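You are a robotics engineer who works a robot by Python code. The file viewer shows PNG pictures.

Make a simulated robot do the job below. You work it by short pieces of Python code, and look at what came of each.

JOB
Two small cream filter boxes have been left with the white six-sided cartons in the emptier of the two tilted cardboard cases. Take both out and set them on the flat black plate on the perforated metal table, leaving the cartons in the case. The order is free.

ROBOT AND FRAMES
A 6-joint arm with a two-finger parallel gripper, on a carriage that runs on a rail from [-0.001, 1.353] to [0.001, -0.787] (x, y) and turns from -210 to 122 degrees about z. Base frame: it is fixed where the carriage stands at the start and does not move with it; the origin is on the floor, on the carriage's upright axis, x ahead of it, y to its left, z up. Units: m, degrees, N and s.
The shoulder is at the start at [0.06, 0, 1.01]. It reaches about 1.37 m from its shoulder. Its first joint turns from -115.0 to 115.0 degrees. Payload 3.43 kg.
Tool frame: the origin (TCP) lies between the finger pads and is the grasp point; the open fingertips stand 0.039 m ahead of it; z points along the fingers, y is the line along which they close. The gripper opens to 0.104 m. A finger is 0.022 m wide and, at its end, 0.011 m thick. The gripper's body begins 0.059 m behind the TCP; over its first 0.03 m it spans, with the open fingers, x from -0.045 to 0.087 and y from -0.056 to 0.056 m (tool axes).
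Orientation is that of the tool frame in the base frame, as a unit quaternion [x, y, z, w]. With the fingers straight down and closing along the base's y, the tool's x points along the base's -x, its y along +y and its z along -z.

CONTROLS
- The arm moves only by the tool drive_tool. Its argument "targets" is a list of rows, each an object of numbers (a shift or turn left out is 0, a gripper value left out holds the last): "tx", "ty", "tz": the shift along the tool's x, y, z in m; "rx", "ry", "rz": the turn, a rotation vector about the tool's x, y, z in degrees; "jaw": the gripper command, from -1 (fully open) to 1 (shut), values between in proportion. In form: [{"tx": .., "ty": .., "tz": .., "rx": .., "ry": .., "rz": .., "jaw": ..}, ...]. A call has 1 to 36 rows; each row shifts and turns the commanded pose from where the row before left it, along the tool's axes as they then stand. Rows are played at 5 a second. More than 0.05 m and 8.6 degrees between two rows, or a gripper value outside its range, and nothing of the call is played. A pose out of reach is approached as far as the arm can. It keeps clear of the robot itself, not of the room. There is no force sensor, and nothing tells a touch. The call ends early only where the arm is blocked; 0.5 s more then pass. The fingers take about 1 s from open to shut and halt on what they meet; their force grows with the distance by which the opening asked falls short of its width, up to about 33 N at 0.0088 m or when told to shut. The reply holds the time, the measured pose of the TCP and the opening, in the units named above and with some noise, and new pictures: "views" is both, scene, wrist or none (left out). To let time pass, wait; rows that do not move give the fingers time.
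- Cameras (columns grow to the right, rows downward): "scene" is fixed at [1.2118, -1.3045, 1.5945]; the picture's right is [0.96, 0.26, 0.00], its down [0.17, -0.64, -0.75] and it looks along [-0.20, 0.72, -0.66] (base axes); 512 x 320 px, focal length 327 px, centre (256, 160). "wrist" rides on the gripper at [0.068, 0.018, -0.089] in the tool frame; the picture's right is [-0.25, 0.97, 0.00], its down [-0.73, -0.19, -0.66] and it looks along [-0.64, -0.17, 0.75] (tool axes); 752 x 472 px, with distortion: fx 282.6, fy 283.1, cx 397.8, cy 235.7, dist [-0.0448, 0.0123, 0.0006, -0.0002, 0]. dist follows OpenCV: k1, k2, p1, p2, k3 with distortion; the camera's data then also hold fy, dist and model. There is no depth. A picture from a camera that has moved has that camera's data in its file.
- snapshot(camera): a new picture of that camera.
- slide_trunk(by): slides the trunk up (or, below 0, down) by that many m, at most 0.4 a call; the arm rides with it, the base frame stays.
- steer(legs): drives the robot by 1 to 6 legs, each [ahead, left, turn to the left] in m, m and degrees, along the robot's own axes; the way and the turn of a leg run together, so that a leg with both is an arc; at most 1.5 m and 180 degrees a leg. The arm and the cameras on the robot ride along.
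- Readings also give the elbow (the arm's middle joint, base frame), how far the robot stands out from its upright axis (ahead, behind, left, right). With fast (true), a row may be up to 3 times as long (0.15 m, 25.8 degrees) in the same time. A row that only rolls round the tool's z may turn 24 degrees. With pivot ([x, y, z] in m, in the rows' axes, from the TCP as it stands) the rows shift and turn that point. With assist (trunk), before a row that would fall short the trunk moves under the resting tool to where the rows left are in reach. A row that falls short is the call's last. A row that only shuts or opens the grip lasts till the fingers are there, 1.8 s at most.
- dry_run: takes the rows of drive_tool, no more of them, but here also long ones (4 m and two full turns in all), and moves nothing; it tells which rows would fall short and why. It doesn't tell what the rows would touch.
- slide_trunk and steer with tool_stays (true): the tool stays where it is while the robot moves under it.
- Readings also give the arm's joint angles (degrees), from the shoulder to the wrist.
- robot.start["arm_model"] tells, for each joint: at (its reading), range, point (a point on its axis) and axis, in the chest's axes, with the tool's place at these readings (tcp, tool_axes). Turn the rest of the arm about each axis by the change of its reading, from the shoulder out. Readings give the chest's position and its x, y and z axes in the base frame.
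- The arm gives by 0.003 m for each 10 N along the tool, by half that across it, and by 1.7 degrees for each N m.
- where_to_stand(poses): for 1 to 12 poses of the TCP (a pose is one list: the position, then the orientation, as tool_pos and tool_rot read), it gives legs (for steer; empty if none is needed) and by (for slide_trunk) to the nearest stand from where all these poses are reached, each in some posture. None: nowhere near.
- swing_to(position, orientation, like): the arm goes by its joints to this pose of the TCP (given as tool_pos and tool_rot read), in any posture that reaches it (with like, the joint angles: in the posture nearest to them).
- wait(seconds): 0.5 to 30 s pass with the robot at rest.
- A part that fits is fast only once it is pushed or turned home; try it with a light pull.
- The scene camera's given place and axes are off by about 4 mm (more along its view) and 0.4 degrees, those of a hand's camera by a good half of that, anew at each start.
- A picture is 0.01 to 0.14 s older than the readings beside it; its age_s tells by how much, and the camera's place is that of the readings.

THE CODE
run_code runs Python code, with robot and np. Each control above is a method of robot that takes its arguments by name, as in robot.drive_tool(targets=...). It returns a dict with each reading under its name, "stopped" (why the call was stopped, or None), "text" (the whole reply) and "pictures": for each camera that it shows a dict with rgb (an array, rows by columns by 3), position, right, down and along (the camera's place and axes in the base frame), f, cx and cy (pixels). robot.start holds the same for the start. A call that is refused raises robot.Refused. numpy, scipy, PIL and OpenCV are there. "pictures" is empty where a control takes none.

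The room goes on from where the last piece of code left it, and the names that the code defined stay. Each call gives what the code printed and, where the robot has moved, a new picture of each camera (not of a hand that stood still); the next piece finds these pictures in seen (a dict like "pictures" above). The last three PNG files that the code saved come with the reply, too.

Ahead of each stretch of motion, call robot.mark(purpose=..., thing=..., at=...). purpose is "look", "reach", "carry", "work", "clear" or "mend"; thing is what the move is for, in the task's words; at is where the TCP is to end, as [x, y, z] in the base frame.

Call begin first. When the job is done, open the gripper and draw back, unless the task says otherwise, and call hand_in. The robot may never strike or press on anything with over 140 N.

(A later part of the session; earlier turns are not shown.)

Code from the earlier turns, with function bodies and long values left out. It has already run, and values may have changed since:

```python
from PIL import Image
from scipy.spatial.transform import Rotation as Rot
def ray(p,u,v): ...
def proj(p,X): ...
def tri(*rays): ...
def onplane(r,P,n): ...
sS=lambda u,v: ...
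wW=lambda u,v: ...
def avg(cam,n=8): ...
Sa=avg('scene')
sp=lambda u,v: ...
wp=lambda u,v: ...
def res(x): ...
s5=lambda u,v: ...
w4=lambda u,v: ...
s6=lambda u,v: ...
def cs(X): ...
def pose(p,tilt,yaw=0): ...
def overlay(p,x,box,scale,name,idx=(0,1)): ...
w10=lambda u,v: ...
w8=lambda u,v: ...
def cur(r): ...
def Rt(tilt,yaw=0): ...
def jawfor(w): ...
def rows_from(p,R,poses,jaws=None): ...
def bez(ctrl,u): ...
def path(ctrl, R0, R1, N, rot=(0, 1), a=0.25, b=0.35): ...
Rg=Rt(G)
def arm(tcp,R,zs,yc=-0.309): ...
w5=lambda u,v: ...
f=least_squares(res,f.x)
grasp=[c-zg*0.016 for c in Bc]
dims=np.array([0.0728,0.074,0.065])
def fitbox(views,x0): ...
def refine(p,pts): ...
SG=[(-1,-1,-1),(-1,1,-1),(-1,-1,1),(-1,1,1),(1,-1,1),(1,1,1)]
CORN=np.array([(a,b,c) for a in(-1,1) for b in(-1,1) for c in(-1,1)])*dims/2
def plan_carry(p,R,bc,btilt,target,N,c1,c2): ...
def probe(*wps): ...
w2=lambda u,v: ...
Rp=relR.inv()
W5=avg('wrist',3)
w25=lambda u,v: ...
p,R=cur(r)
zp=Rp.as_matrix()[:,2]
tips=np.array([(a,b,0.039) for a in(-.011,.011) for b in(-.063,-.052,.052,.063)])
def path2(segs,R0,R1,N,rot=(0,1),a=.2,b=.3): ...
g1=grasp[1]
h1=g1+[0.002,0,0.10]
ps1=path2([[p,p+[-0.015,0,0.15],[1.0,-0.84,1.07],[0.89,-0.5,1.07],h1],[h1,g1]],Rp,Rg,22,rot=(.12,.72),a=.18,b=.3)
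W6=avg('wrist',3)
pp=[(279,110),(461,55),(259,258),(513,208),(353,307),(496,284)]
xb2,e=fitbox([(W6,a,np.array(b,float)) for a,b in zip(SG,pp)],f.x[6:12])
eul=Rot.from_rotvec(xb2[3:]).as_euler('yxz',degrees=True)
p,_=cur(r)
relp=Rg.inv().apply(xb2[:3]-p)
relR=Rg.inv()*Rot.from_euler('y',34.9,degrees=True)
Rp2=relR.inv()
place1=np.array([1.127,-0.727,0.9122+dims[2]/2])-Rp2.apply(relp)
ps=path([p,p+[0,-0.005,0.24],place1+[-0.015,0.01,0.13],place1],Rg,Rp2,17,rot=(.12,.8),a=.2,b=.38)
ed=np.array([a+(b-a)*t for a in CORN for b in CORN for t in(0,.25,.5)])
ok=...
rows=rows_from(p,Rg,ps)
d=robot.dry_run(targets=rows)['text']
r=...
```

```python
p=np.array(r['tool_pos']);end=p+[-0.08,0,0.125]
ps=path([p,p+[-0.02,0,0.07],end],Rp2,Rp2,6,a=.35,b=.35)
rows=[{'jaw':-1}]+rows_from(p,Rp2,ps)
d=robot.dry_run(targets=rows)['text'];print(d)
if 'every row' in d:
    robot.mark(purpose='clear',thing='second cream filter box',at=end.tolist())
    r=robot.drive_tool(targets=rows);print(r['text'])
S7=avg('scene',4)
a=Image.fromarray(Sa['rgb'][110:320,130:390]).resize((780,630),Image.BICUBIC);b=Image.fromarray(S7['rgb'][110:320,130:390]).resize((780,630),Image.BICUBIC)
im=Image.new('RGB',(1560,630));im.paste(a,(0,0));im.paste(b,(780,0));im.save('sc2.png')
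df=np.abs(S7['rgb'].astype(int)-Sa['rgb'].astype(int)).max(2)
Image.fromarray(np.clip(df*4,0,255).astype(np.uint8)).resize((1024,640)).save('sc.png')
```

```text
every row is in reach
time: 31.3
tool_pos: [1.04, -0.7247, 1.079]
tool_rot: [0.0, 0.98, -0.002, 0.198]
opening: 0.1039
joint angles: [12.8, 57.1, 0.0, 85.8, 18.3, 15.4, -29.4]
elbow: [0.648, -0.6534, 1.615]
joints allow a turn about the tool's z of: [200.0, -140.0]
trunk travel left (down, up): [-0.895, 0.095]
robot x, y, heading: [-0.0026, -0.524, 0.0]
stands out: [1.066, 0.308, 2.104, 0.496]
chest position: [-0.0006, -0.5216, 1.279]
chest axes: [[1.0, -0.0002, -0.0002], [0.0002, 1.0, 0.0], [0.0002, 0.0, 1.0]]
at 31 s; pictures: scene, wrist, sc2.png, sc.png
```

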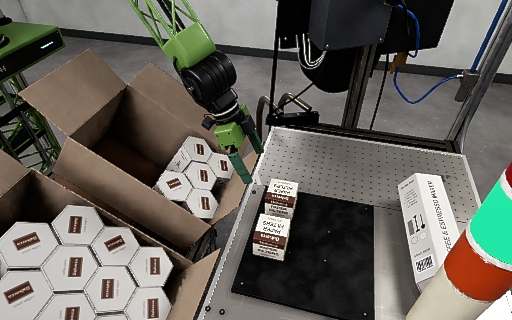

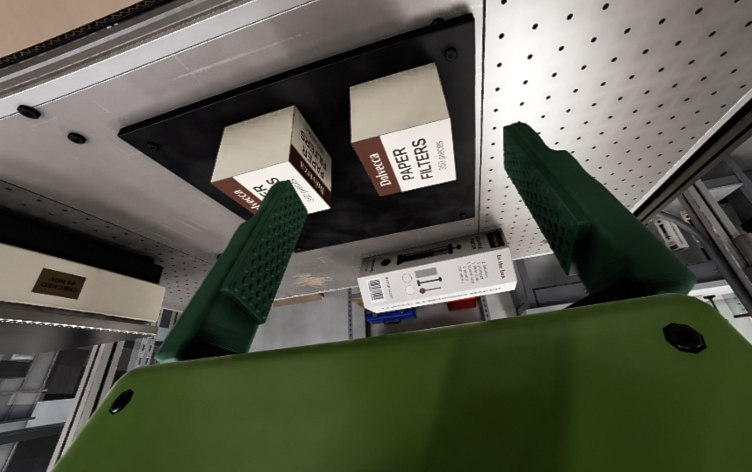

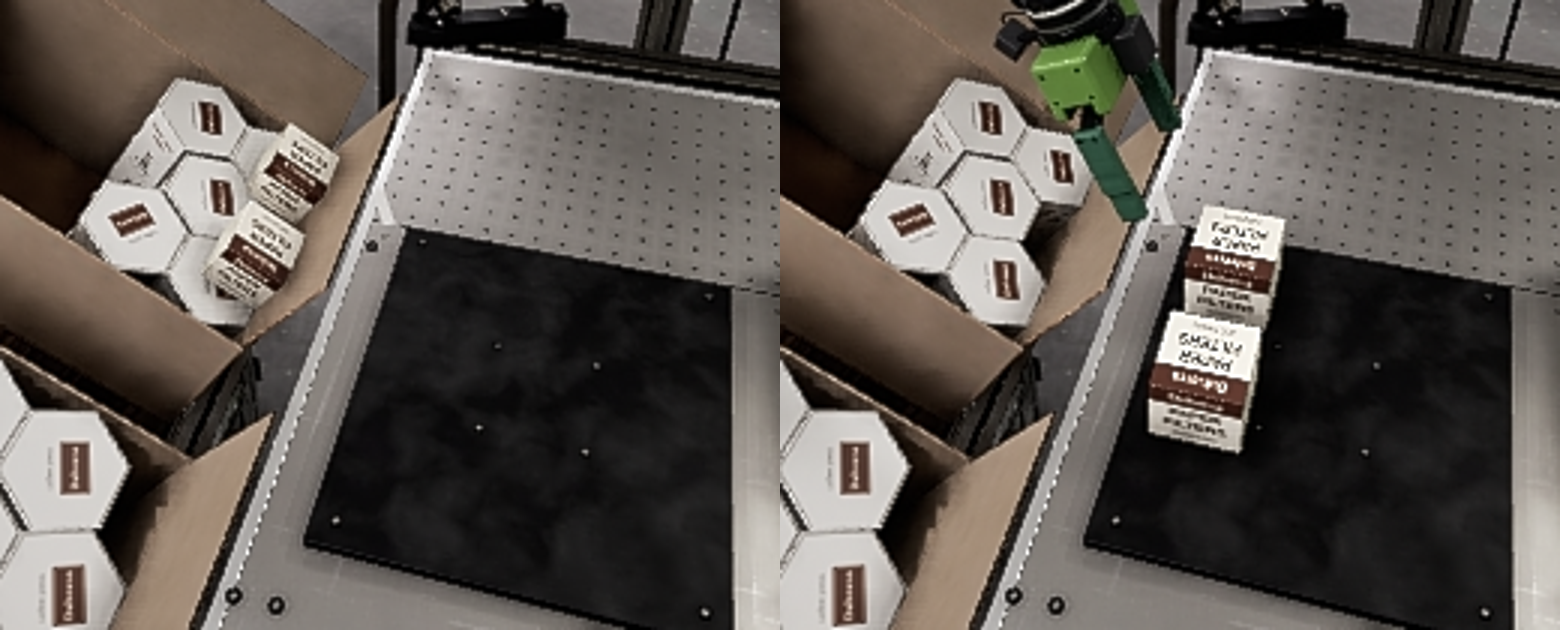

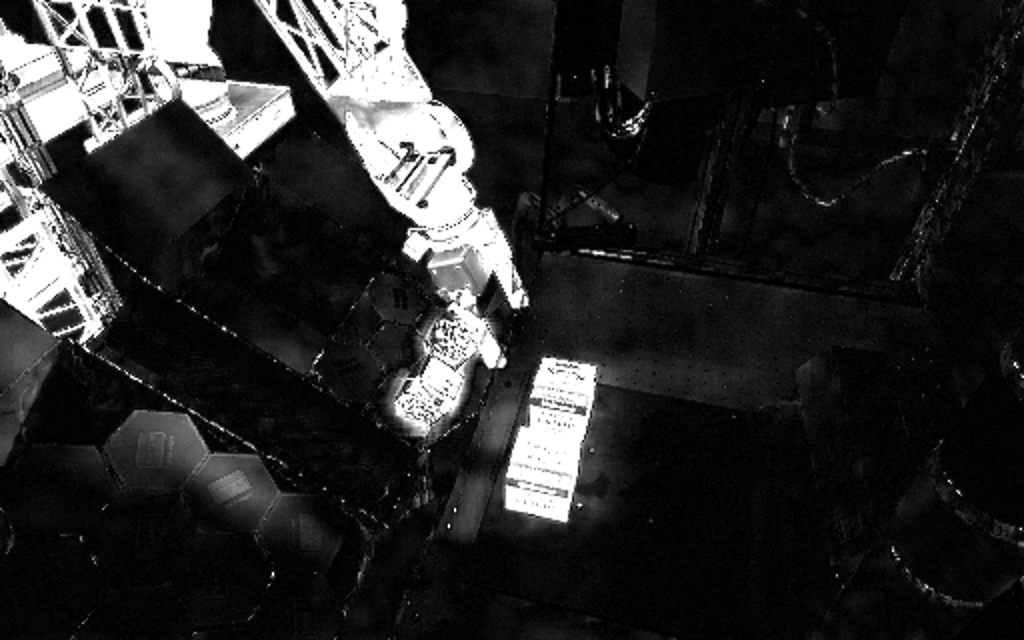

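Request:
hand_in()

```text
Handed in.
```

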